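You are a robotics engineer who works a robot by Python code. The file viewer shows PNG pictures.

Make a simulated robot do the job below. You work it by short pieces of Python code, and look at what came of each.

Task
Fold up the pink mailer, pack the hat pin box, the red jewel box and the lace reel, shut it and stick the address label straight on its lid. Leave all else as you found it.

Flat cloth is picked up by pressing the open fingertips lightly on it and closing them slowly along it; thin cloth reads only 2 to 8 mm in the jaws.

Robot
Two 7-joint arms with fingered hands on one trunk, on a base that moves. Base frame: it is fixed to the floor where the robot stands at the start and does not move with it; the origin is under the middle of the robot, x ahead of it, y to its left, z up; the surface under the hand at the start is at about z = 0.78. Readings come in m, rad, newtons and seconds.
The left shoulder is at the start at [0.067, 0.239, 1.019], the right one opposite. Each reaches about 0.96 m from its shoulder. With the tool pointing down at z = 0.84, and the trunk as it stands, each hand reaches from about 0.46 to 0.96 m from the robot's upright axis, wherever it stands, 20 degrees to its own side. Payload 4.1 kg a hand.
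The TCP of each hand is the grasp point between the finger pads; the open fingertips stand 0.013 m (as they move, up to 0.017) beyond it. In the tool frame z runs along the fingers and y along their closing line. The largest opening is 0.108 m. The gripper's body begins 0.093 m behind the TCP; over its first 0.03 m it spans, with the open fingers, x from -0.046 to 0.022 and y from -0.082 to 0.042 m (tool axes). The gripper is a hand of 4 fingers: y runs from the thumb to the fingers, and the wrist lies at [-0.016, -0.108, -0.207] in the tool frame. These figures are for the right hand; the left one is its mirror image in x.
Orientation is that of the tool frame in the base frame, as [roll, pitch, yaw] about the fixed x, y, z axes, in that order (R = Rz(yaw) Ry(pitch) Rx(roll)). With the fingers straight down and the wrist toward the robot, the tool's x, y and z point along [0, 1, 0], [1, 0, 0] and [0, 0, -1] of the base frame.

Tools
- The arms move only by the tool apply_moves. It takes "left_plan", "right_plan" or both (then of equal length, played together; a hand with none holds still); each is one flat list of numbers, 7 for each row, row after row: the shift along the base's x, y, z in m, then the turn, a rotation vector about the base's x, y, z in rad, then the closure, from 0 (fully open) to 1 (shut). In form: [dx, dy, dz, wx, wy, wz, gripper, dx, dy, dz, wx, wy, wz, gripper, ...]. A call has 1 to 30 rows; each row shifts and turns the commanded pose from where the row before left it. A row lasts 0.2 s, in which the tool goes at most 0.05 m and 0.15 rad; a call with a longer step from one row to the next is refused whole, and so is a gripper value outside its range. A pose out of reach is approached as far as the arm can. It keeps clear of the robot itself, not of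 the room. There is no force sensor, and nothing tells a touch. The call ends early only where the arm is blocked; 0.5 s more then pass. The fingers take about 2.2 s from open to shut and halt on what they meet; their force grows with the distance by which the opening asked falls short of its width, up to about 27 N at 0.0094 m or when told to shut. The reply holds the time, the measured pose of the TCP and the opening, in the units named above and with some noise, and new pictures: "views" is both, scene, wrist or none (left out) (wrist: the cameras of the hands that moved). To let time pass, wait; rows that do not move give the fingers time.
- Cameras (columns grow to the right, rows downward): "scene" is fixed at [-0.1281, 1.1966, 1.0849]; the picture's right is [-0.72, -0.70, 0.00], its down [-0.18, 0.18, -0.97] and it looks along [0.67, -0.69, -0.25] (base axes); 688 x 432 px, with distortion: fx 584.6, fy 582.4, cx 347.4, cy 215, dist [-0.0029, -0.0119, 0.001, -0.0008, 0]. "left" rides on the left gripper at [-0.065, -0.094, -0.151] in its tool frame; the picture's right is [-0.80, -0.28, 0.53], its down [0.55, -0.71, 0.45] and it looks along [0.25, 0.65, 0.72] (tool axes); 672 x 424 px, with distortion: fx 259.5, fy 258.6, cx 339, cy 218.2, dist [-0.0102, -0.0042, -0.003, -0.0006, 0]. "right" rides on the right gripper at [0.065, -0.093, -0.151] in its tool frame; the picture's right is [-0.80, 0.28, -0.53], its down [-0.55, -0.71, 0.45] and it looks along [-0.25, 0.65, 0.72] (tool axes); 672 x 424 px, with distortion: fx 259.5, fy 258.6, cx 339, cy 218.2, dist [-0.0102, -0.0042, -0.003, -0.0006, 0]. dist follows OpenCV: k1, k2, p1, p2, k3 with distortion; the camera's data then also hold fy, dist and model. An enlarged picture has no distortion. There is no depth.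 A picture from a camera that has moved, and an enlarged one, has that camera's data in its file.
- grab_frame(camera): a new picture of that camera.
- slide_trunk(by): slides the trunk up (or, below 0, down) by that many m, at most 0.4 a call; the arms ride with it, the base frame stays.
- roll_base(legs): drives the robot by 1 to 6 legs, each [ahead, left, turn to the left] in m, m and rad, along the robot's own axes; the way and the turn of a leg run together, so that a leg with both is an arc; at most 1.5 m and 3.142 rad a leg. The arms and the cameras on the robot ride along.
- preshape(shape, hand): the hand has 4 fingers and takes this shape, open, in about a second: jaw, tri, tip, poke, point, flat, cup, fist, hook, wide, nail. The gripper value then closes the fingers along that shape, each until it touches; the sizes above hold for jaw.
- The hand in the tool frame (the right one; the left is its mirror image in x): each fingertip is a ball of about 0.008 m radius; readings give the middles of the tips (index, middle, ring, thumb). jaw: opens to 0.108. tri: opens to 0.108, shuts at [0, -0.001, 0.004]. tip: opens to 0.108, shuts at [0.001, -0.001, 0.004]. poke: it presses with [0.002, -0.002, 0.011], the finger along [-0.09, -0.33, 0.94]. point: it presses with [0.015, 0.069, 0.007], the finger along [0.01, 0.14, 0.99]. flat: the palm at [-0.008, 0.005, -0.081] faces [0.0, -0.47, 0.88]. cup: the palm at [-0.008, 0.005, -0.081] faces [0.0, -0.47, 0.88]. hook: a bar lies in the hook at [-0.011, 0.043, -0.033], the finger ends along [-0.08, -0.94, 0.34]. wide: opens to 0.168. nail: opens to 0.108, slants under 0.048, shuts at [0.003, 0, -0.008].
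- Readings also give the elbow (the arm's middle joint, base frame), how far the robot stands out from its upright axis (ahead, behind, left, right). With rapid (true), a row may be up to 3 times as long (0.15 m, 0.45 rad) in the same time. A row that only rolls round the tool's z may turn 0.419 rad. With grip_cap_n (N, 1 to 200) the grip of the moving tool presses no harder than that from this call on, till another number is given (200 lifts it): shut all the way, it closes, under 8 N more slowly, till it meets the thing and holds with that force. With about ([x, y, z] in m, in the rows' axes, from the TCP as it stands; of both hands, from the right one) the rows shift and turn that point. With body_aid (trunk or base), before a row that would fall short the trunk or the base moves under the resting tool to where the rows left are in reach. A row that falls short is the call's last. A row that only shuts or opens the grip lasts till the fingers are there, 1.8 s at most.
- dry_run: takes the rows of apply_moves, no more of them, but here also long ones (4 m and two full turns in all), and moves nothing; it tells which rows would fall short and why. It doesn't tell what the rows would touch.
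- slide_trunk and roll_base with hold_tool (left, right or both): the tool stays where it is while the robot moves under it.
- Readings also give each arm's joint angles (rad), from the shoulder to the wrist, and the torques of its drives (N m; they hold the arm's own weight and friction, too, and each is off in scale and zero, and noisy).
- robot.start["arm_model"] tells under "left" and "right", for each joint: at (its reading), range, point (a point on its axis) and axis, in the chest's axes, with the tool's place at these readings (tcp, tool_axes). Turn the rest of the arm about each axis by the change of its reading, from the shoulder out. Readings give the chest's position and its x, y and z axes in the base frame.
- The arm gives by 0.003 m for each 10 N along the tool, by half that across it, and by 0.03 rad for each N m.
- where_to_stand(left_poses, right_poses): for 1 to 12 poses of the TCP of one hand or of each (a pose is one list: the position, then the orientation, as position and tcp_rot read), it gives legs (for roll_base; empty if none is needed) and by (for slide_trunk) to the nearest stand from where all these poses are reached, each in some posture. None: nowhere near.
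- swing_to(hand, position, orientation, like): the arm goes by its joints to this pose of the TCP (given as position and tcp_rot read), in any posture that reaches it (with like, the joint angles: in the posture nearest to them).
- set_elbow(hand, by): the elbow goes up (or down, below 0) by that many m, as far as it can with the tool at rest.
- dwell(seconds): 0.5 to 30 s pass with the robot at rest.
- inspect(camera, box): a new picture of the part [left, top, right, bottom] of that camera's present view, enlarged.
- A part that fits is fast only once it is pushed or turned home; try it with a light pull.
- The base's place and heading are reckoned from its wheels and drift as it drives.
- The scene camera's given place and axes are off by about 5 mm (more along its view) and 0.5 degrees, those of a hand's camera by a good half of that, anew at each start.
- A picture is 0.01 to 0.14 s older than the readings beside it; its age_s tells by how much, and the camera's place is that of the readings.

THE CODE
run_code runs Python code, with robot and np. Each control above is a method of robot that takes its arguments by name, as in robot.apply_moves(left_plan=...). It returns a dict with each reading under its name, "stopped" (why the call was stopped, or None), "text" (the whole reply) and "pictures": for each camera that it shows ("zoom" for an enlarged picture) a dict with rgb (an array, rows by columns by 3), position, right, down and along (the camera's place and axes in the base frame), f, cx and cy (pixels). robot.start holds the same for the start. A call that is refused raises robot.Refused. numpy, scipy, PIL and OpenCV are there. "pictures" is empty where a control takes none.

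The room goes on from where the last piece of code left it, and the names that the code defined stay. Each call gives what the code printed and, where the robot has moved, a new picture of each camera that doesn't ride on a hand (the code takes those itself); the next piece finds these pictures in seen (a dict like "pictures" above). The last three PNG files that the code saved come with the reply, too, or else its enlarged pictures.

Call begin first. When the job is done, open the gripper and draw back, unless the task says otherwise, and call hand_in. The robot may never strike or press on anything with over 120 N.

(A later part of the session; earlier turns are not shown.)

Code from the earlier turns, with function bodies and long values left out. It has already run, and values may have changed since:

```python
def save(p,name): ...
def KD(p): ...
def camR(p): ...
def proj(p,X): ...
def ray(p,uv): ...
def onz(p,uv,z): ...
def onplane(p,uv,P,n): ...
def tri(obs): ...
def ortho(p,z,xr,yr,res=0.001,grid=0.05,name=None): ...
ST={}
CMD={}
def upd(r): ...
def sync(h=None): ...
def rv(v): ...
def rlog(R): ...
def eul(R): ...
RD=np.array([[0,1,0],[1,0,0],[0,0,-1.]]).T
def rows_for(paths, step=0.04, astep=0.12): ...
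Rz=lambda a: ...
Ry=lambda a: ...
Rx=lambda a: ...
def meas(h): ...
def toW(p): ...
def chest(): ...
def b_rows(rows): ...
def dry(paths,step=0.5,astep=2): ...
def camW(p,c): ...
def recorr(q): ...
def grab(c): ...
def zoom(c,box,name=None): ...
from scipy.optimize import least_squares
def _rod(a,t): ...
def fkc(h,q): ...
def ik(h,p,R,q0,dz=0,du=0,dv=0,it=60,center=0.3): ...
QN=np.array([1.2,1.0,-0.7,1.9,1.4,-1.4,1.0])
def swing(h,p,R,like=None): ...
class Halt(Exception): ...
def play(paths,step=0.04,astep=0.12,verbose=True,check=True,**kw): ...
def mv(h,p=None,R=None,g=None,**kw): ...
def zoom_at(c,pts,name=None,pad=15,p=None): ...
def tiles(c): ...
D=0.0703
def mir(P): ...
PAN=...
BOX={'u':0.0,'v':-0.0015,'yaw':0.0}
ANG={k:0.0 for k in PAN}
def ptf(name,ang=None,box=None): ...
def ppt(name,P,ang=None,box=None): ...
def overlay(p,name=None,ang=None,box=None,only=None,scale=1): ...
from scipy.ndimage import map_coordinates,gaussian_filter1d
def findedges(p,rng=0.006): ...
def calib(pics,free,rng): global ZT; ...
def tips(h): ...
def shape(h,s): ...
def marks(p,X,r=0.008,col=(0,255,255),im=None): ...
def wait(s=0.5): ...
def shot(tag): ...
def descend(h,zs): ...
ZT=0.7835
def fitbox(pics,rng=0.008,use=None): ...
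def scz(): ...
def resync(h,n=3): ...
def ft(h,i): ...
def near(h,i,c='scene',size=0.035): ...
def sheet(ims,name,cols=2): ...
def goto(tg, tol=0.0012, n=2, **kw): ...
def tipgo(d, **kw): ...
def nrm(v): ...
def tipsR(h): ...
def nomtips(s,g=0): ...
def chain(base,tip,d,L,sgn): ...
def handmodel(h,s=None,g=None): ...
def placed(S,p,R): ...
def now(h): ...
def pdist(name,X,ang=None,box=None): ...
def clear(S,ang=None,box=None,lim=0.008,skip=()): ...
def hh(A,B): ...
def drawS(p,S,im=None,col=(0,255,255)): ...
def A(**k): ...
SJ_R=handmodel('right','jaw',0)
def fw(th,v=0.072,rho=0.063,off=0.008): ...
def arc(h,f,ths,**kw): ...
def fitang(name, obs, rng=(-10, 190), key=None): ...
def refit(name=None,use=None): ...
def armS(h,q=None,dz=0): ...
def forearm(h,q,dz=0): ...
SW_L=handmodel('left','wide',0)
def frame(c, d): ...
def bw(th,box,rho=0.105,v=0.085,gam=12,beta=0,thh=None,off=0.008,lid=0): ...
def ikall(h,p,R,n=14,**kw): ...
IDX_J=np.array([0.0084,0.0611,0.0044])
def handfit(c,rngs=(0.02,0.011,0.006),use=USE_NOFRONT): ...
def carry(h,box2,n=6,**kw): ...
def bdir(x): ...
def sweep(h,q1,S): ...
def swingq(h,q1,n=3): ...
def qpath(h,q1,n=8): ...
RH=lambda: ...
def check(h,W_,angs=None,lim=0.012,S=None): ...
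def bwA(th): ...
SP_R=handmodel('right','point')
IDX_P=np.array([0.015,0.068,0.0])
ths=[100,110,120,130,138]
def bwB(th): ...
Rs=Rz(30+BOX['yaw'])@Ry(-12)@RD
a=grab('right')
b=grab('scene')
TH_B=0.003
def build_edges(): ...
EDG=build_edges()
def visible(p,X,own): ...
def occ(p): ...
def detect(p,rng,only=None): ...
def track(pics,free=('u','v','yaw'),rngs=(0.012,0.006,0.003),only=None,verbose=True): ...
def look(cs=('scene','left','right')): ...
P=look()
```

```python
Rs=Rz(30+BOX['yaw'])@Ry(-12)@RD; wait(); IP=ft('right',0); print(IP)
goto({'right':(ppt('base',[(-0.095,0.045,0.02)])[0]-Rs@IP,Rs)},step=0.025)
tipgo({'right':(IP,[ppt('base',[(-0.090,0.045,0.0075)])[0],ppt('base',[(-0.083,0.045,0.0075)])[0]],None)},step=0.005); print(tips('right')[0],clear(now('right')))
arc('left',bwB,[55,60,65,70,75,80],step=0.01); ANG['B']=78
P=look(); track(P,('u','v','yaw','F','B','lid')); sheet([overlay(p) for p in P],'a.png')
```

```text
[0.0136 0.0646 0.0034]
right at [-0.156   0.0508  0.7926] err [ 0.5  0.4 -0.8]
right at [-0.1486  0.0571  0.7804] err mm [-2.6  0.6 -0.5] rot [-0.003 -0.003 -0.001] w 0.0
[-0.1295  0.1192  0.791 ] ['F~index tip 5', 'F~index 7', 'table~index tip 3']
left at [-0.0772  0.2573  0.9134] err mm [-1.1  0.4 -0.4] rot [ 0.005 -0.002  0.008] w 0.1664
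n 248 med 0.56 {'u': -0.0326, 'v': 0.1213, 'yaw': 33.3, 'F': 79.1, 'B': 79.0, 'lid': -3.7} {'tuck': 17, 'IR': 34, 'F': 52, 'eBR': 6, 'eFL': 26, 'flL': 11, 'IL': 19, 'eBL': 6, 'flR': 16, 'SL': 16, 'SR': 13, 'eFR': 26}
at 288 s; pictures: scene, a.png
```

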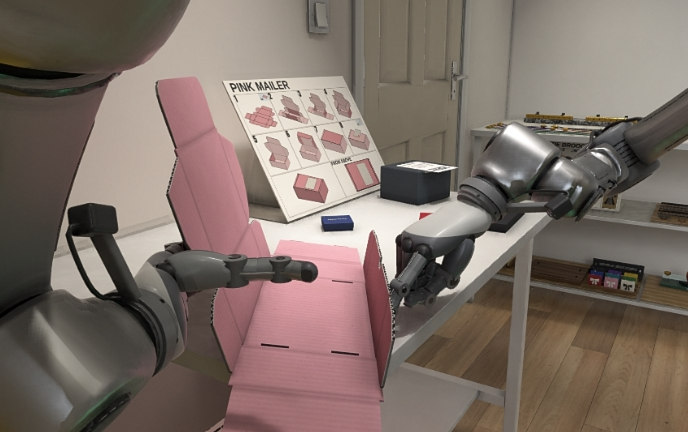

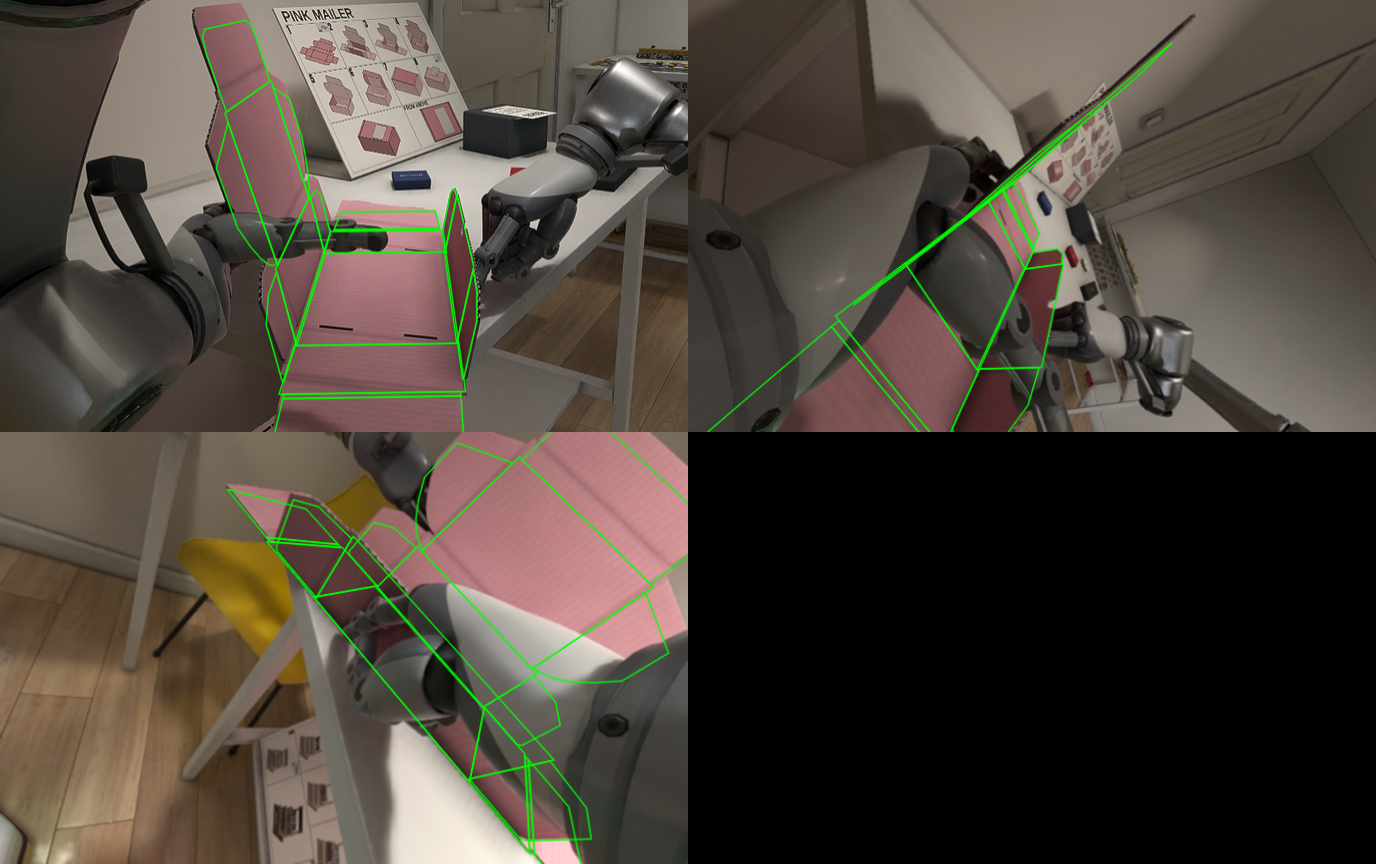

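```python
BOX['yaw']=31.5
arc('left',bwB,[70,60,52],step=0.01); ANG.update(B=52,F=87,lid=0); BOX['yaw']=33
tipgo({'right':(IP,[ppt('base',[(-0.10,0.045,0.02)])[0],ppt('base',[(-0.12,0.045,0.07)])[0]],None)},step=0.02)
P=look(); track(P,('u','v','yaw','F','B','lid')); sheet([overlay(p) for p in P],'a.png')
MID_J=np.array([-0.010,0.0619,0.004])
for yaw,pit in [(0,-6),(0,-12)]:
    R=Rz(yaw+BOX['yaw'])@Ry(pit)@RD; p=ppt('base',[(-0.083,0.078,0.008)])[0]-R@MID_J
    q,e,m,el=ik('right',p,R,QN); S=np.vstack([placed(SJ_R,p,R),forearm('right',q)])
    print(yaw,pit,np.round(q,2),round(e,3),round(m,2),el, clear(S,A(B=135,lid=6),lim=0.02),[hh(S,placed(SW_L,*bwB(t))) for t in (90,110,135)])
    print(dry({'right':[(p,R,None)]}))
```

```text
left at [-0.0254  0.291   0.9175] err mm [-1.9 -1.3 -2.2] rot [ 0.    -0.001  0.001] w 0.1664
right at [-0.1813  0.0321  0.8436] err mm [-3.3  0.6  0.2] rot [-0.001 -0.003 -0.   ] w 0.0
n 250 med 0.64 {'u': -0.0343, 'v': 0.1248, 'yaw': 35.2, 'F': 89.1, 'B': 53.2, 'lid': -1.5} {'IR': 47, 'eBR': 12, 'flL': 28, 'IL': 37, 'eBL': 25, 'SL': 21, 'F': 1, 'eFL': 18, 'eFR': 12, 'tuck': 31, 'SR': 12}
0 -6 [ 0.89  0.35 -1.48  2.18  0.16 -1.5   1.32] 0.0 0.33 [-0.2463 -0.3031  0.9207] ['base~index tip 7', 'base~index 12', 'base~middle tip 7', 'base~middle 12', 'base~ring tip 10', 'base~ring 16', 'F~index tip 3', 'F~index 0', 'F~middle tip 3', 'F~middle 0', 'F~ring tip 4', 'F~ring 1', 'eFL~index tip 6', 'eFL~index 3', 'eFL~middle 18', 'SL~index tip 9', 'SL~index 14', 'table~middle tip 3'] ['index~thumb tip 130', 'index~thumb tip 108', 'ring~index tip 77']
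every row is in reach
0 -12 [ 0.65  0.3  -1.37  2.15 -0.07 -1.47  1.1 ] 0.0 0.36 [-0.3135 -0.3046  0.8528] ['base~index tip 7', 'base~index 12', 'base~middle tip 7', 'base~middle 12', 'base~ring tip 10', 'base~ring 16', 'F~index tip 3', 'F~index 2', 'F~middle tip 3', 'F~middle 2', 'F~ring tip 4', 'F~ring 3', 'eFL~index tip 6', 'eFL~index 4', 'eFL~middle 19', 'SL~index tip 9', 'SL~index 14', 'table~middle tip 3'] ['index~thumb tip 135', 'index~thumb tip 110', 'ring~index tip 82']
every row is in reach
at 291 s; pictures: scene, a.png
```

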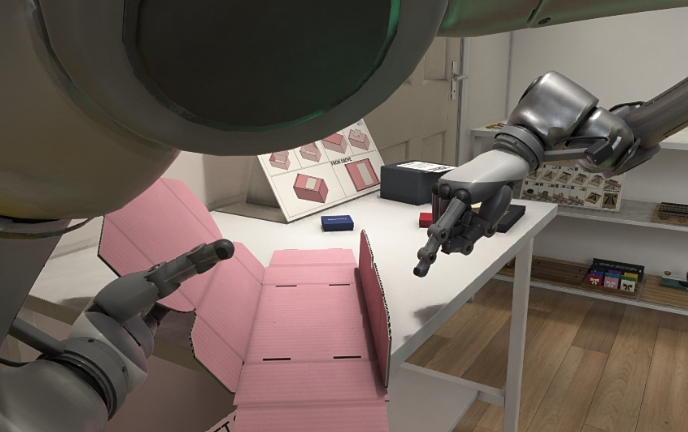

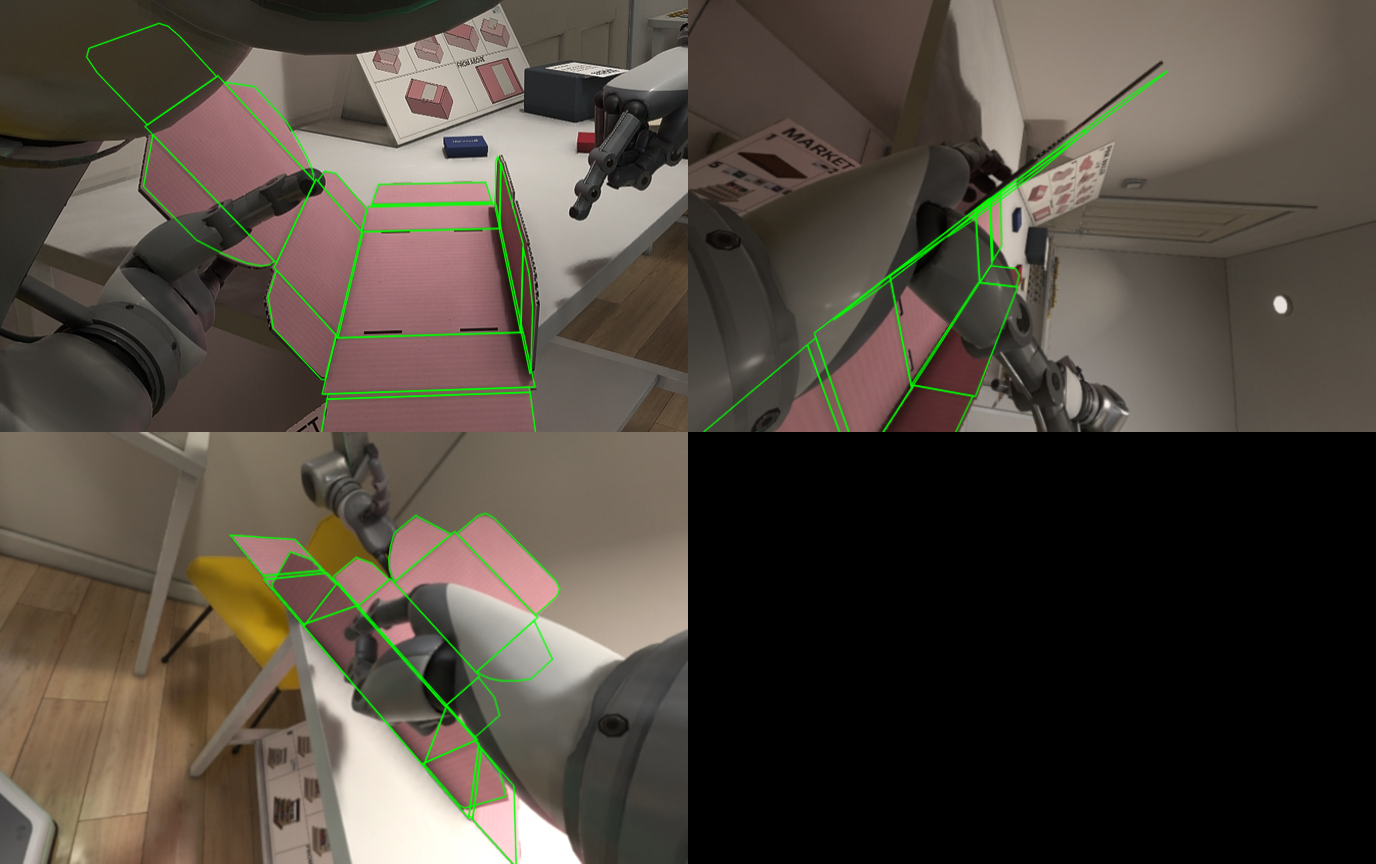

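```python
Rs=Rz(BOX['yaw'])@Ry(-10)@RD
mv('right',ppt('base',[(-0.13,0.06,0.09)])[0]-Rs@MID_J,Rs,verbose=False); shape('right','jaw')
goto({'right':(ppt('base',[(-0.097,0.080,0.015)])[0]-Rs@MID_J,Rs)},step=0.025); print(toW(ST['right_elbow']))
tipgo({'right':(MID_J,[ppt('base',[(-0.090,0.080,0.0085)])[0],ppt('base',[(-0.0815,0.080,0.0085)])[0]],None)},step=0.005); print(tips('right'),clear(now('right')))
arc('left',bwB,[54,60,65,70,75,80,85,90,95],step=0.012); ANG['B']=93
P=look(); track(P,('u','v','yaw','F','B','lid')); sheet([overlay(p) for p in P],'a.png')
```

```text
right at [-0.2157  0.108   0.7922] err [0.1 0.9 0.5]
[-0.2987 -0.3071  0.8675]
right at [-0.2029  0.1165  0.7852] err mm [0.3 0.5 0. ] rot [0.007 0.002 0.002] w 0.1033
[[-0.1588  0.1586  0.7921]
 [-0.1485  0.1439  0.7912]
 [-0.1364  0.1285  0.7964]
 [-0.2467  0.0763  0.7727]] ['base~index tip 6', 'base~middle tip 6', 'F~index tip 2', 'F~index 0', 'F~middle tip 2', 'F~middle 0', 'F~ring tip 1', 'F~ring -1', 'eFL~index tip 3', 'eFL~index 2', 'SL~index tip 8', 'table~middle tip 3']
left at [-0.1185  0.2371  0.8978] err mm [-1.8  0.1  0. ] rot [ 0.003 -0.002  0.006] w 0.1663
n 183 med 1.09 {'u': -0.0416, 'v': 0.1296, 'yaw': 37.0, 'F': 97.4, 'B': 81.1, 'lid': 18.1} {'IR': 30, 'IL': 38, 'SL': 17, 'SR': 12, 'F': 29, 'eFL': 12, 'eFR': 9, 'tuck': 6, 'flL': 9, 'eBL': 15}
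at 302 s; pictures: scene, a.png
```

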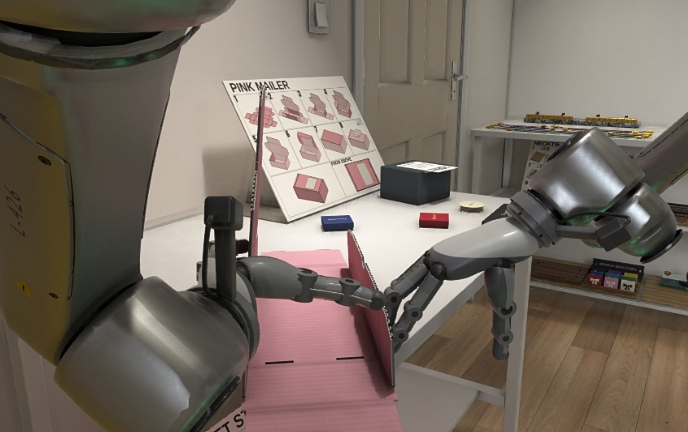

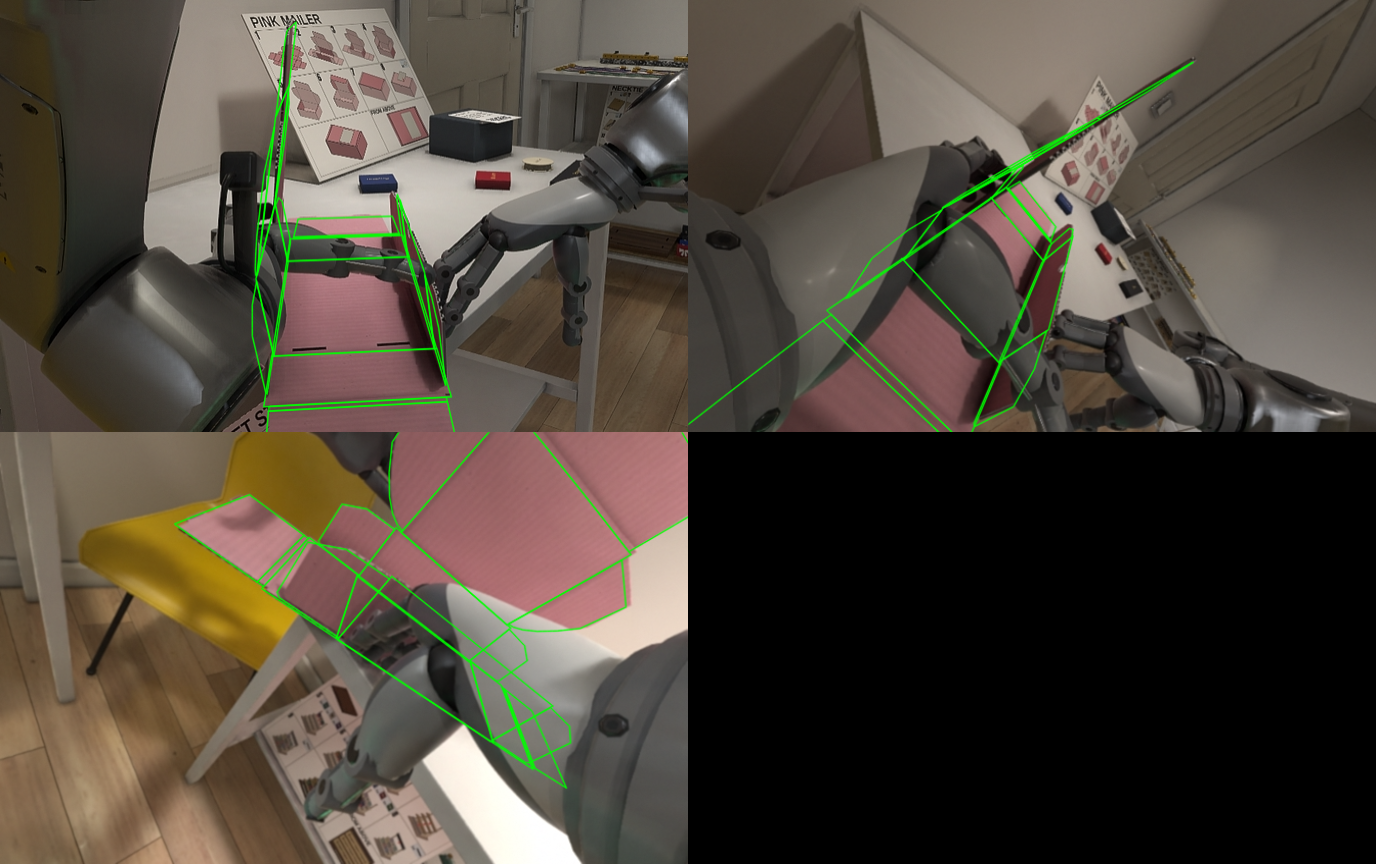

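```python
def bwC(th,lid=8):
    return bw(th,BOX,thh=np.interp(th,[90,135],[92,130]),beta=np.interp(th,[90,135],[-8,-12]),v=0.078,rho=np.interp(th,[90,120],[0.095,0.086]),lid=lid)
check('left',[bwC(t) for t in (100,120,135)],[A(B=t,lid=8) for t in (100,120,135)],lim=0.005)
arc('left',bwC,[90,95,100,105,110,115,120],step=0.012); ANG.update(B=118,lid=10)
P=look(); track(P,('u','v','yaw','F','B','lid')); sheet([overlay(p) for p in P],'a.png')
```

```text
0 [-0.1341  0.2277  0.8802] e0.000 m0.42 ['B~ring tip 2', 'lid~index tip 3', 'lid~middle tip 1', 'lid~ring tip 1'] thumb tip~index 108
1 [-0.1549  0.2112  0.846 ] e0.000 m0.49 ['B~ring tip 1', 'lid~index tip 4', 'lid~middle tip 1', 'lid~ring tip 1'] thumb~index 94
2 [-0.1665  0.2018  0.8187] e0.000 m0.61 ['B~ring tip 0', 'lid~index tip 5', 'lid~middle tip 1', 'lid~ring tip 1'] index tip~ring 70
left at [-0.1558  0.2103  0.8452] err mm [-0.8 -0.9 -0.8] rot [ 0.003 -0.01   0.004] w 0.1666
n 175 med 0.87 {'u': -0.0404, 'v': 0.1304, 'yaw': 38.5, 'F': 125.3, 'B': 121.4, 'lid': 2.6} {'tuck': 13, 'F': 2, 'eFL': 18, 'flL': 27, 'IL': 24, 'SL': 24, 'SR': 12, 'eFR': 15, 'IR': 19, 'eBL': 15}
at 304 s; pictures: scene, a.png
```

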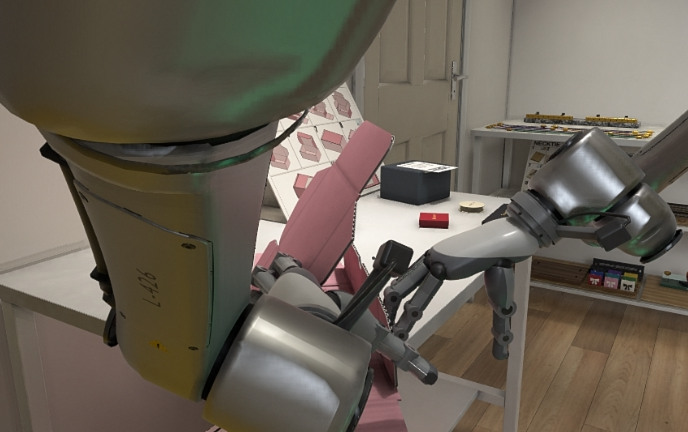

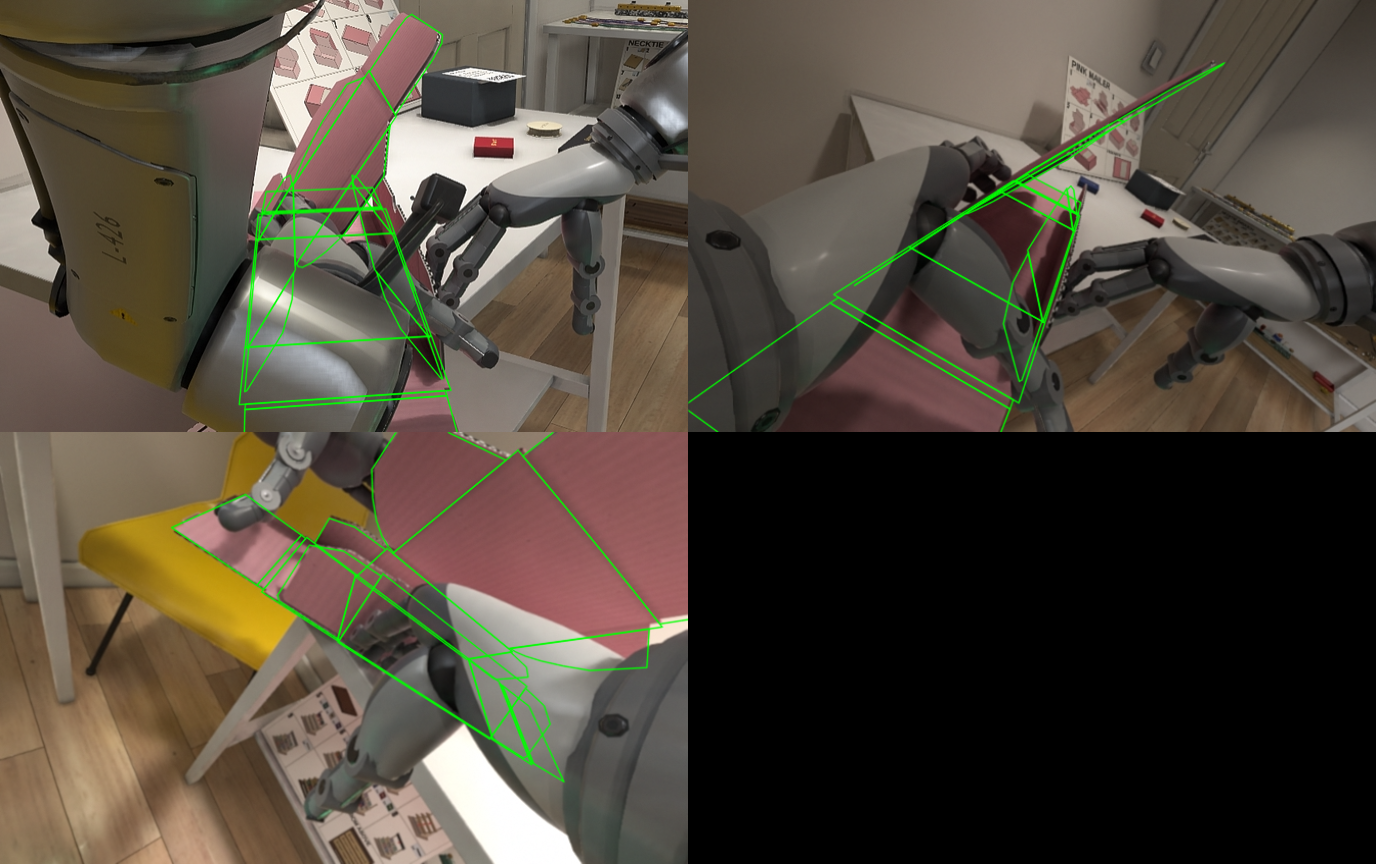

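```python
ANG['F']=97
arc('left',bwC,[125,130,134],step=0.012); ANG.update(B=135,lid=3)
P=look(); track(P,('u','v','yaw','B','lid'),only=[k for k in PAN if k not in('F','eFL','eFR')]); ims=[overlay(p) for p in P[1:]]
arc('left',bwC,[125,115,105,95,85,75,68],step=0.012); wait(2); ANG.update(B=90,lid=0,F=90)
P=look(); track(P,('u','v','yaw','F','B','lid')); sheet(ims+[overlay(p) for p in P],'a.png')
```

```text
left at [-0.1676  0.1988  0.8214] err mm [-0.9 -1.   0.7] rot [ 0.005 -0.002  0.002] w 0.1667
n 103 med 0.55 {'u': -0.0357, 'v': 0.1356, 'yaw': 40.7, 'B': 132.8, 'lid': 5.5} {'IR': 7, 'SR': 9, 'SL': 20, 'tuck': 11, 'flL': 20, 'IL': 19, 'eBL': 12}
left at [-0.0961  0.2635  0.8858] err mm [-1.8  1.1  1.7] rot [-0.001  0.002  0.001] w 0.1668
n 290 med 0.62 {'u': -0.0331, 'v': 0.1377, 'yaw': 40.6, 'F': 88.8, 'B': 89.2, 'lid': 5.1} {'IR': 51, 'F': 58, 'eFL': 31, 'eFR': 34, 'IL': 44, 'SL': 21, 'SR': 5, 'flL': 19, 'tuck': 8, 'eBL': 12, 'flR': 1}
at 310 s; pictures: scene, a.png
```

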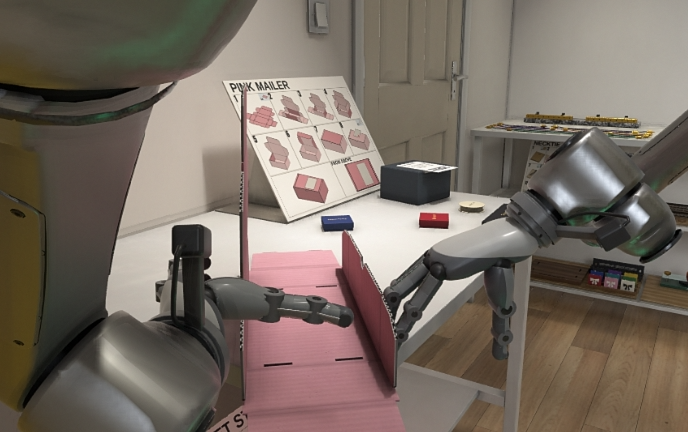

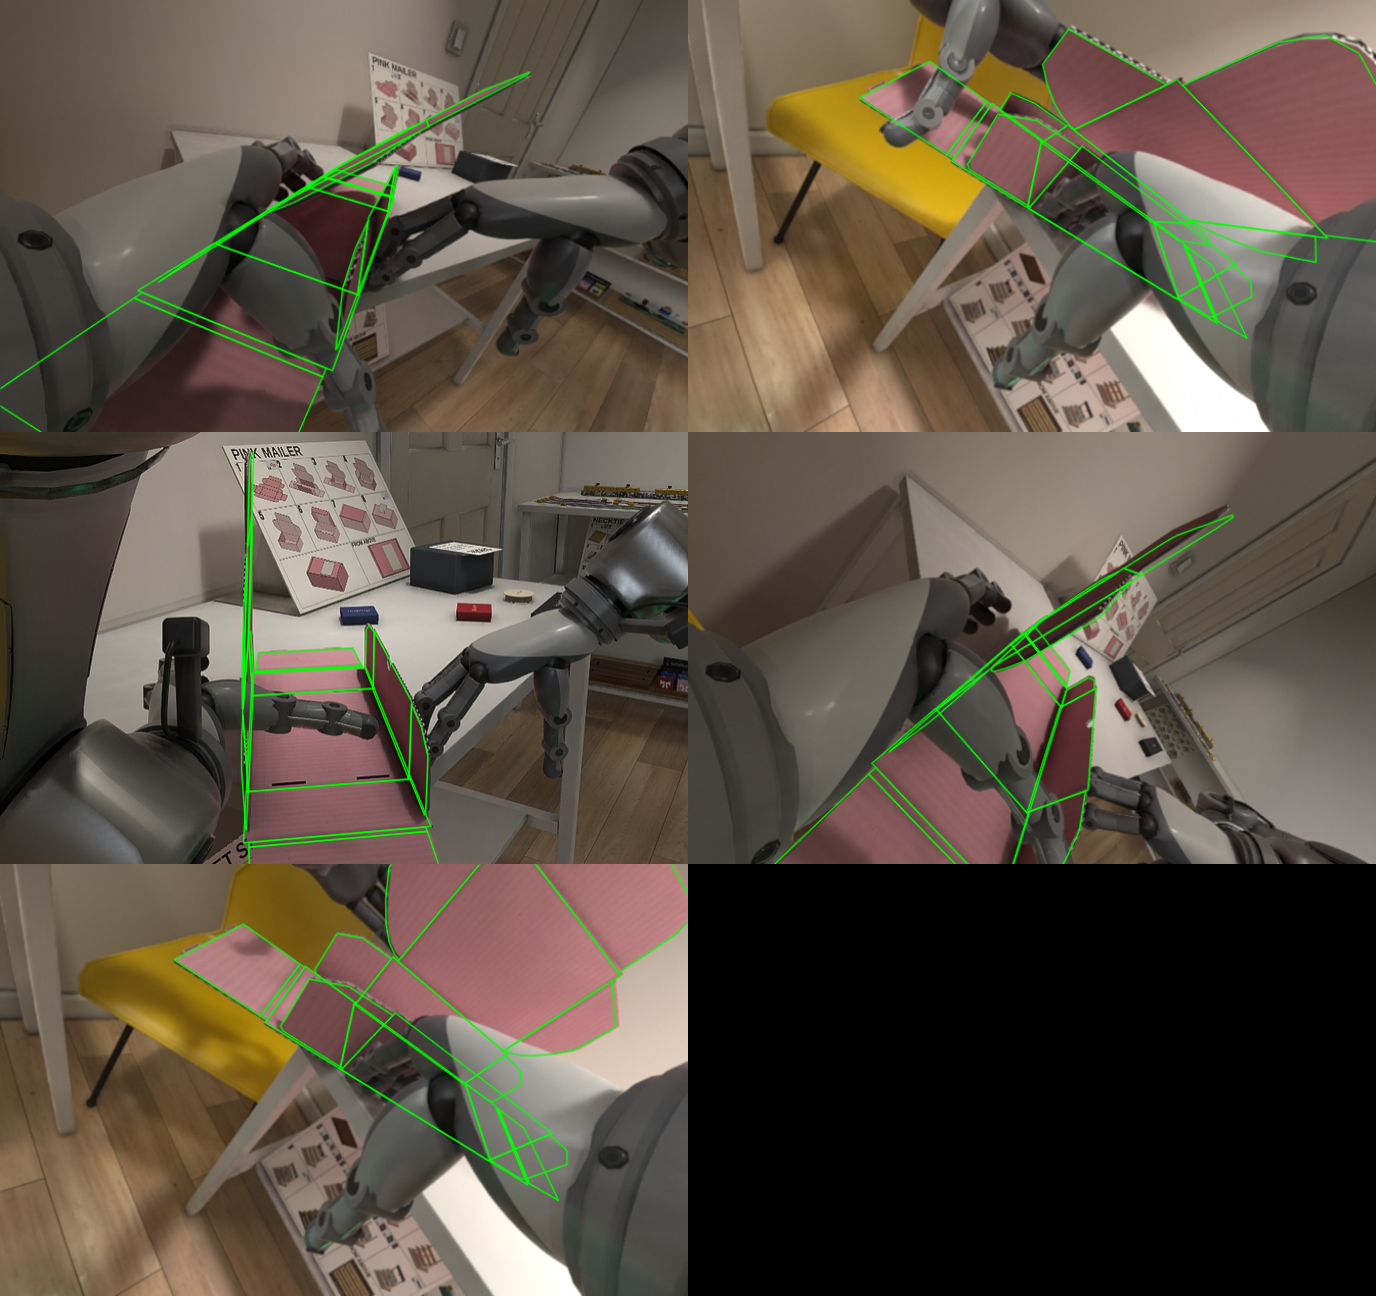

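```python
p,R=CMD['left']; W_=[(p+bdir([0,0.06,0.01]),R,None),(p+bdir([0,0.13,0.04]),R,None),(p+bdir([0.05,0.15,0.2]),R,None)]
check('left',W_)
mv('right',CMD['right'][0]+bdir([-0.025,0,0.01]),step=0.015,verbose=False)
play({'left':W_},step=0.025); print(ST['left_joint angles'],toW(ST['left_elbow']))
play({'right':[(CMD['right'][0]+[0,0,0.12],None,None),([-0.12,-0.05,0.97],Rz(50)@RD,None)]})
qn=np.array([1.6,1.55,-1.55,1.9,1.5,-0.9,0.3]); sweep('left',qn,SW_L)
```

```text
0 [-0.1333  0.308   0.8941] e0.000 m0.39 [] thumb tip~index 185
1 [-0.1788  0.3611  0.9241] e0.000 m0.30 [] ring tip~index 224
2 [-0.1538  0.4088  1.0841] e0.000 m0.03 [] ring tip~index 340
left at [-0.1556  0.4059  1.0828] err mm [-1.8 -2.9 -1.3] rot [ 0.003 -0.     0.001] w 0.1667
[1.48, 1.883, -1.817, 1.691, -2.838, -1.066, -0.33] [-0.525   0.599   1.2709]
right at [-0.1201 -0.049   0.9691] err mm [-0.1  1.  -0.9] rot [0.007 0.002 0.005] w 0.1029
0.0 [-0.1587  0.4044  1.0862] minz 1.044 middle tip~index 398
0.12 [-0.1095  0.3767  1.215 ] minz 1.071 ring tip~index 399
0.25 [-0.0653  0.4093  1.3226] minz 1.104 palm~palm 448
0.38 [-0.0226  0.48    1.3789] minz 1.147 forearm~palm 457
0.5 [0.0183 0.5549 1.3709] minz 1.154 forearm~palm 450
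0.62 [0.0518 0.6002 1.3059] minz 1.160 forearm~palm 455
0.75 [0.0683 0.5931 1.2083] minz 1.169 forearm~palm 442
0.88 [0.0591 0.5289 1.1116] minz 1.110 forearm~palm 413
1.0 [0.0212 0.4213 1.0471] minz 1.052 camera~palm 380
at 318 s; pictures: scene
```

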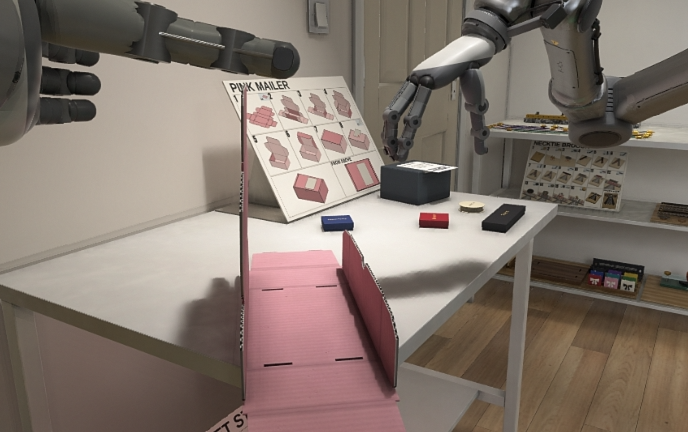

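```python
W_=qpath('left',qn,10)
for i in range(0,10,2):
    play({'left':W_[i:i+2]},verbose=False); print(ST['left_joint angles'],toW(ST['left_elbow']))
shape('left','point')
P=look(); track(P,('u','v','yaw','F','B','lid')); sheet([overlay(p) for p in P],'a.png')
SP_L=handmodel('left','point'); IDXP={'left':np.array([-0.015,0.068,0.0]),'right':np.array([0.015,0.068,0.0])}
def earpose(name,th,r,hgt,yaw,pit,roll=0,off=0.008,tip=None):
    s=1 if name[2]=='L' else -1; h='left' if s>0 else 'right'; sg=1 if name[1]=='B' else -1
    P=ppt(name,[(sg*(D+hgt),s*(0.105+r),-TH_B-off)],A(**{name:th}))[0]
    R=Rz(BOX['yaw']+s*yaw)@Ry(pit)@Rx(s*roll)@RD
    return P-R@(IDXP[h] if tip is None else tip),R
for yaw,pit in [(-50,-15),(-60,-10)]:
    print(yaw,pit); ths=[-10,0,20,45,70,90,115,140]
    check('left',[earpose('eBL',t,np.interp(t,[0,90,140],[0.05,0.045,0.04]),np.interp(t,[0,90,140],[0.045,0.05,0.055]),yaw,pit) for t in ths],[A(eBL=max(t,0)) for t in ths],S=SP_L,lim=0.01)
```

```text
[1.534, 1.831, -1.785, 1.754, -1.969, -1.028, -0.216] [-0.5027  0.5959  1.2737]
[1.571, 1.763, -1.754, 1.794, -1.107, -1.014, -0.079] [-0.4767  0.5897  1.2729]
[1.613, 1.696, -1.724, 1.834, -0.25, -0.977, 0.068] [-0.4513  0.5829  1.2751]
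[1.646, 1.635, -1.691, 1.887, 0.606, -0.925, 0.216] [-0.4292  0.5759  1.2841]
[1.662, 1.567, -1.628, 1.929, 1.485, -0.874, 0.319] [-0.4041  0.5621  1.2849]
n 290 med 0.91 {'u': -0.032, 'v': 0.1353, 'yaw': 40.9, 'F': 88.6, 'B': 90.6, 'lid': 2.0} {'IR': 38, 'F': 29, 'eFL': 20, 'eFR': 30, 'IL': 39, 'SL': 13, 'tuck': 40, 'SR': 15, 'flL': 44, 'eBL': 16}
-50 -15
0 [-0.1278  0.3335  0.8096] e0.000 m0.26 ['eBL~index tip 8', 'eBL~index 3'] index~index tip 305
1 [-0.1358  0.3297  0.8095] e0.000 m0.24 ['eBL~index tip -0', 'eBL~index -5'] index~index tip 302
2 [-0.1484  0.3178  0.8104] e0.000 m0.19 ['eBL~index tip -0', 'eBL~index -3'] index~index tip 290
3 [-0.157   0.2986  0.8116] e0.000 m0.14 ['eBL~index tip -0', 'eBL~index -0'] index~index tip 272
4 [-0.1568  0.2781  0.8129] e0.000 m0.11 ['eBL~index tip -0', 'eBL~index 1'] index~index tip 252
5 [-0.1506  0.2634  0.814 ] e0.000 m0.10 ['eBL~index tip -0', 'eBL~index 2'] index~index tip 238
6 [-0.1364  0.2507  0.8165] e0.000 m0.12 ['eBL~index tip -0', 'eBL~index 3'] index~index tip 224
7 [-0.1193  0.2455  0.8191] e0.000 m0.14 ['eBL~index tip -0', 'eBL~index 3'] palm~index tip 217
-60 -10
0 [-0.1237  0.3444  0.8154] e0.000 m0.31 ['eBL~index tip 8', 'eBL~index 5'] index~index tip 306
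1 [-0.1317  0.3406  0.8153] e0.000 m0.29 ['eBL~index tip -0', 'eBL~index -3'] index~index tip 302
2 [-0.1442  0.3287  0.8162] e0.000 m0.24 ['eBL~index tip -0', 'eBL~index -2'] index~index tip 291
3 [-0.1529  0.3095  0.8174] e0.000 m0.19 ['eBL~index tip -0', 'eBL~index 0'] index~index tip 272
4 [-0.1527  0.289   0.8187] e0.000 m0.15 ['eBL~index tip -0', 'eBL~index 1'] index~index tip 253
5 [-0.1464  0.2743  0.8197] e0.000 m0.14 ['eBL~index tip -0', 'eBL~index 2'] index~index tip 238
6 [-0.1323  0.2616  0.8223] e0.000 m0.15 ['eBL~index tip -0', 'eBL~index 2', 'flL~palm 7'] index~index tip 225
7 [-0.1151  0.2564  0.8249] e0.000 m0.18 ['eBL~index tip -0', 'eBL~index 2', 'flL~ring 1', 'flL~palm -3'] index~index tip 220
at 331 s; pictures: scene, a.png
```

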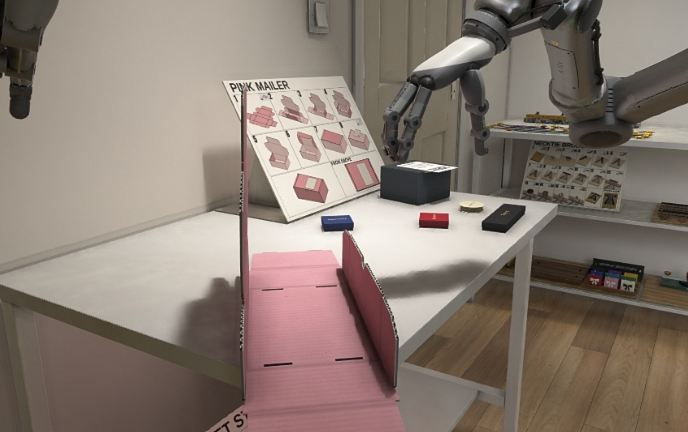

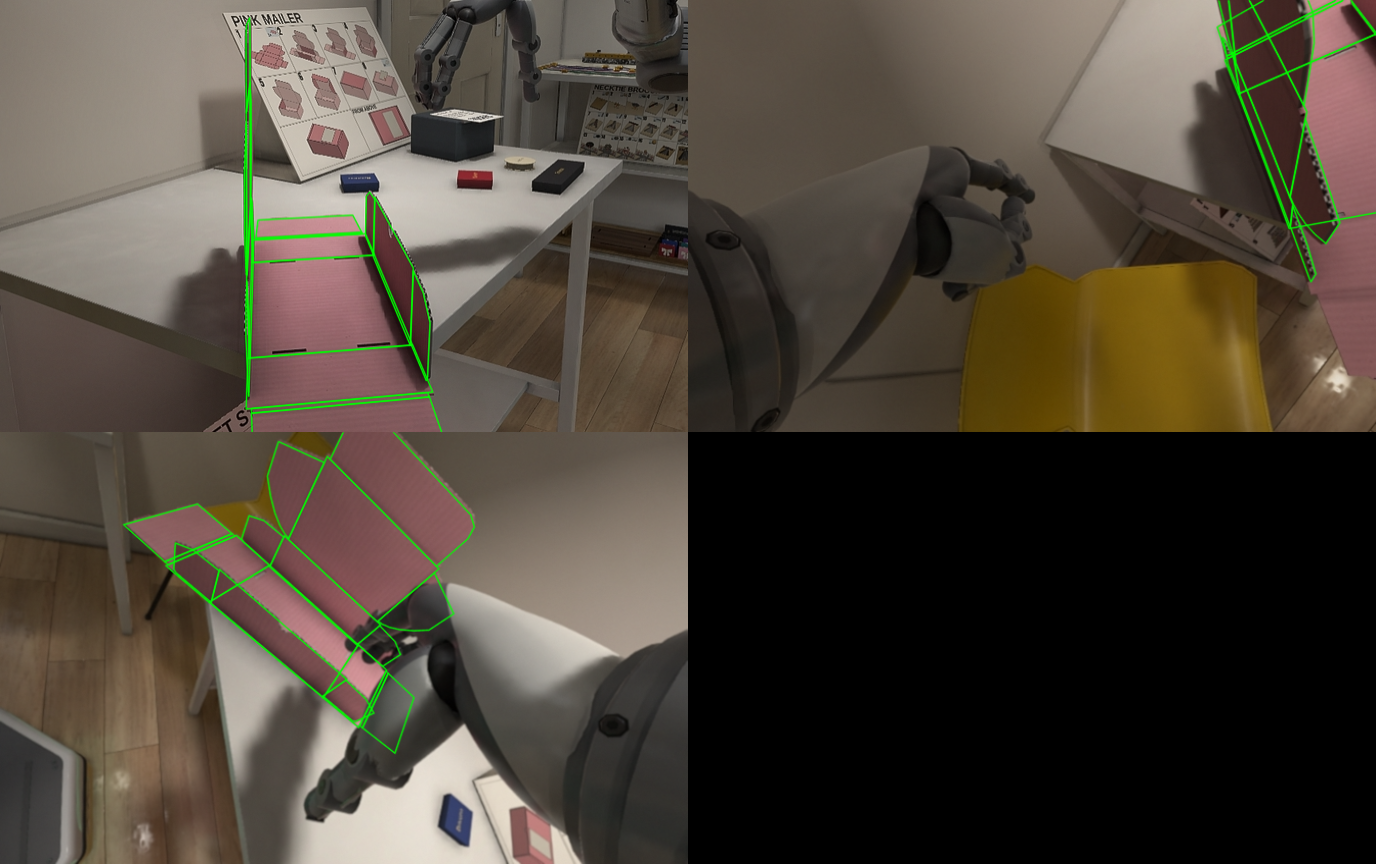

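```python
def pinchF(h,vb,depth=0.052):
    R=Rz(BOX['yaw'])@RD; pw=ppt('F',[(-D-depth,vb,-0.0016+0.002)])[0]
    play({h:[(pw+[0,0,0.075],R,0.6)]},verbose=False); goto({h:(pw+[0,0,0.002],R)},step=0.02); print(clear(now(h),lim=0.015))
    play({h:[(None,None,0.85),(None,None,1.0)]},grip_cap_n=20); wait(); print(ST[h+'_fingertips'])
def unpinch(h,up=0.1):
    mv(h,g=0.6,verbose=False); wait(); mv(h,CMD[h][0]+[0,0,up],step=0.025)
mv('left',[-0.05,0.45,1.05],Rz(-40)@RD,verbose=False)
pinchF('right',-0.04)
carry('right',dict(u=0.035,v=0.132,yaw=10),step=0.008,astep=0.03)
unpinch('right')
mv('right',[-0.06,-0.06,0.97],Rz(35)@RD,0)
P=look(); track(P,('u','v','yaw'),rngs=(0.02,0.012)); track(P,('u','v','yaw','F','B','lid')); sheet([overlay(p) for p in P],'a.png')
```

```text
right at [-0.0585  0.0598  0.8355] err [ 0.   0.3 -0.5]
[]
right at [-0.0586  0.0581  0.8367] err mm [-0.1 -1.4  0.7] rot [0.006 0.003 0.002] w 0.0
[[0.0032, 0.0049, 0.0043], [-0.0093, 0.0042, 0.0032], [-0.0269, 0.0011, -0.0003], [0.0006, -0.0089, 0.0031]]
right at [-0.0291  0.0794  0.8364] err mm [-2.4 -1.1  0.4] rot [ 0.    -0.003  0.001] w 0.0
right at [-0.0281  0.082   0.9374] err mm [-1.4  1.5  1.4] rot [ 0.002 -0.002  0.003] w 0.0414
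right at [-0.0599 -0.0617  0.9723] err mm [ 0.1 -1.7  2.3] rot [ 0.005 -0.007  0.004] w 0.0756
n 578 med 2.08 {'u': 0.036, 'v': 0.1276, 'yaw': 5.7} {'tuck': 92, 'IR': 70, 'SR': 37, 'F': 13, 'eBR': 32, 'eFL': 32, 'eFR': 47, 'flL': 78, 'IL': 59, 'eBL': 37, 'flR': 45, 'SL': 33}
n 582 med 0.96 {'u': 0.0349, 'v': 0.1261, 'yaw': 5.8, 'F': 90.8, 'B': 87.9, 'lid': -0.2} {'tuck': 98, 'IR': 69, 'SR': 39, 'F': 7, 'eBR': 32, 'eFL': 30, 'eFR': 46, 'flL': 78, 'IL': 64, 'eBL': 38, 'flR': 41, 'SL': 34}
at 350 s; pictures: scene, a.png
```

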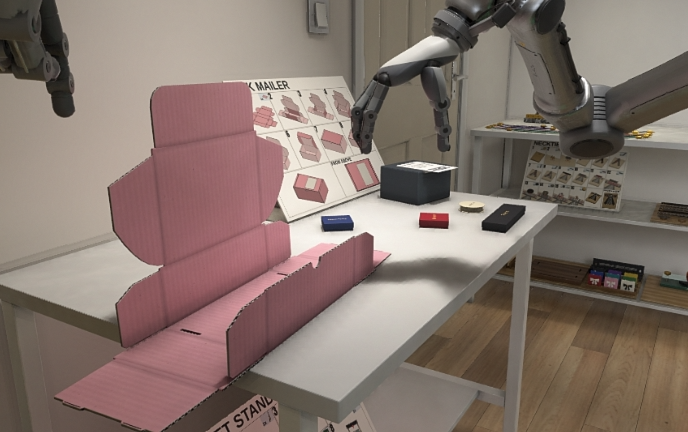

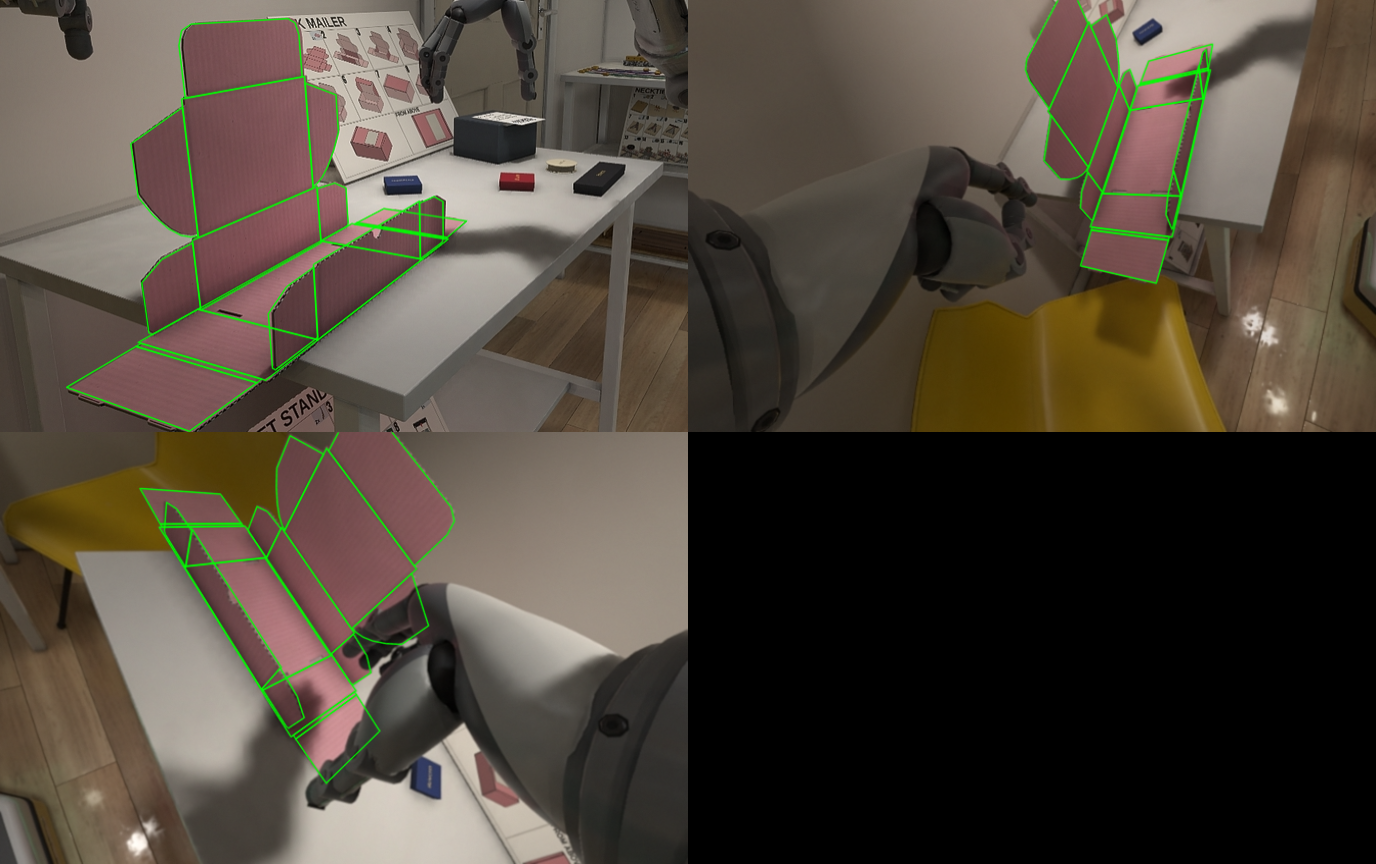

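```python
def hold(h,vb=0.0,ub=-0.022,press=0.011):
    s=1 if h=='right' else -1; R=Rz(BOX['yaw']+s*88)@Ry(-1)@RD; I=IDX_J*[s,1,1]
    p=ppt('base',[(ub,s*vb,0.008)])[0]-R@I
    play({h:[(p+[0,0,0.12],R,0)]},verbose=False); goto({h:(p+[0,0,0.012],R)},step=0.025); print(clear(now(h),lim=0.015,skip=['base']))
    descend(h,[0.796,0.795-press])
hold('right',0.0)
def eB(name,t,yaw=-52): return earpose(name,t,np.interp(t,[0,90,140],[0.052,0.045,0.042]),np.interp(t,[0,90,140],[0.042,0.048,0.053]),np.interp(t,[0,60,140],[-65,-52,-48]),-15)
def eF(name,t): return earpose(name,t,np.interp(t,[0,90,140],[0.048,0.045,0.042]),np.interp(t,[0,90,140],[0.048,0.050,0.054]),np.interp(t,[0,90,140],[-60,-80,-90]),np.interp(t,[0,90,140],[-10,-5,0]))
ths=[-12,0,20,45,70,90,115,140]
check('left',[eB('eBL',t) for t in ths],[A(eBL=max(t,0)) for t in ths],lim=0.012)
check('left',[eF('eFL',t) for t in ths],[A(eFL=max(t,0),eBL=92) for t in ths],lim=0.012)
```

```text
right at [0.0265 0.064  0.8062] err [ 1.1  0.6 -0.6]
['SR~thumb tip 12', 'table~middle tip 14']
0.7960 meas 0.7952 tips z [0.7911 0.7909 0.7963 0.7925] tq [22.61, 3.23, 7.47, 6.04, -0.52, 0.71, -0.09]
0.7840 meas 0.7922 tips z [0.7888 0.7913 0.7944 0.7877] tq [14.21, 2.93, 0.92, 1.91, -0.92, -0.69, -0.1]
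0 [0.0902 0.3525 0.8056] e0.000 m0.36 ['eBL~index tip 11', 'eBL~index 6'] index tip~ring 151
1 [0.0793 0.3545 0.806 ] e0.000 m0.36 ['eBL~index tip 0', 'eBL~index -4'] index tip~ring 149
2 [0.057  0.3497 0.808 ] e0.000 m0.37 ['eBL~index tip -0', 'eBL~index -3'] index tip~ring 142
3 [0.0331 0.3355 0.8104] e0.000 m0.43 ['eBL~index tip -0', 'eBL~index -0'] index tip~ring 128
4 [0.0181 0.3159 0.8125] e0.000 m0.49 ['eBL~index tip -1', 'eBL~index 1'] index tip~ring 110
5 [0.0142 0.2996 0.814 ] e0.000 m0.48 ['eBL~index tip -1', 'eBL~index 2'] index tip~ring 94
6 [0.0166 0.2798 0.8165] e0.000 m0.43 ['eBL~index tip -1', 'eBL~index 2'] index tip~ring 75
7 [0.0262 0.2637 0.8186] e0.000 m0.37 ['eBL~index tip -1', 'eBL~index 2'] index tip~ring 61
0 [-0.0956  0.3295  0.8185] e0.000 m0.42 ['eFL~index tip 9', 'eFL~index 10'] index tip~index 148
1 [-0.0861  0.3335  0.8183] e0.000 m0.46 ['eFL~index tip -1', 'eFL~index 1'] index tip~index 147
2 [-0.0646  0.3369  0.8198] e0.000 m0.59 ['eFL~index tip -1', 'eFL~index 1'] index tip~index 142
3 [-0.0386  0.3328  0.8217] e0.000 m0.64 ['eFL~index tip -1', 'eFL~index 1'] index tip~index 130
4 [-0.0172  0.3206  0.8237] e0.000 m0.62 ['eFL~index tip -1', 'eFL~index 1'] index tip~middle 113
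5 [-0.005   0.3068  0.8254] e0.000 m0.62 ['eFL~index tip -1', 'eFL~index 1'] index tip~middle 97
6 [0.0014 0.2877 0.8304] e0.000 m0.66 ['eFL~index tip -1', 'eFL~index 0'] index tip~middle 79
7 [-0.      0.2702  0.8355] e0.000 m0.69 ['eFL~index tip -1', 'eFL~index -0'] index tip~index 67
at 357 s; pictures: scene
```

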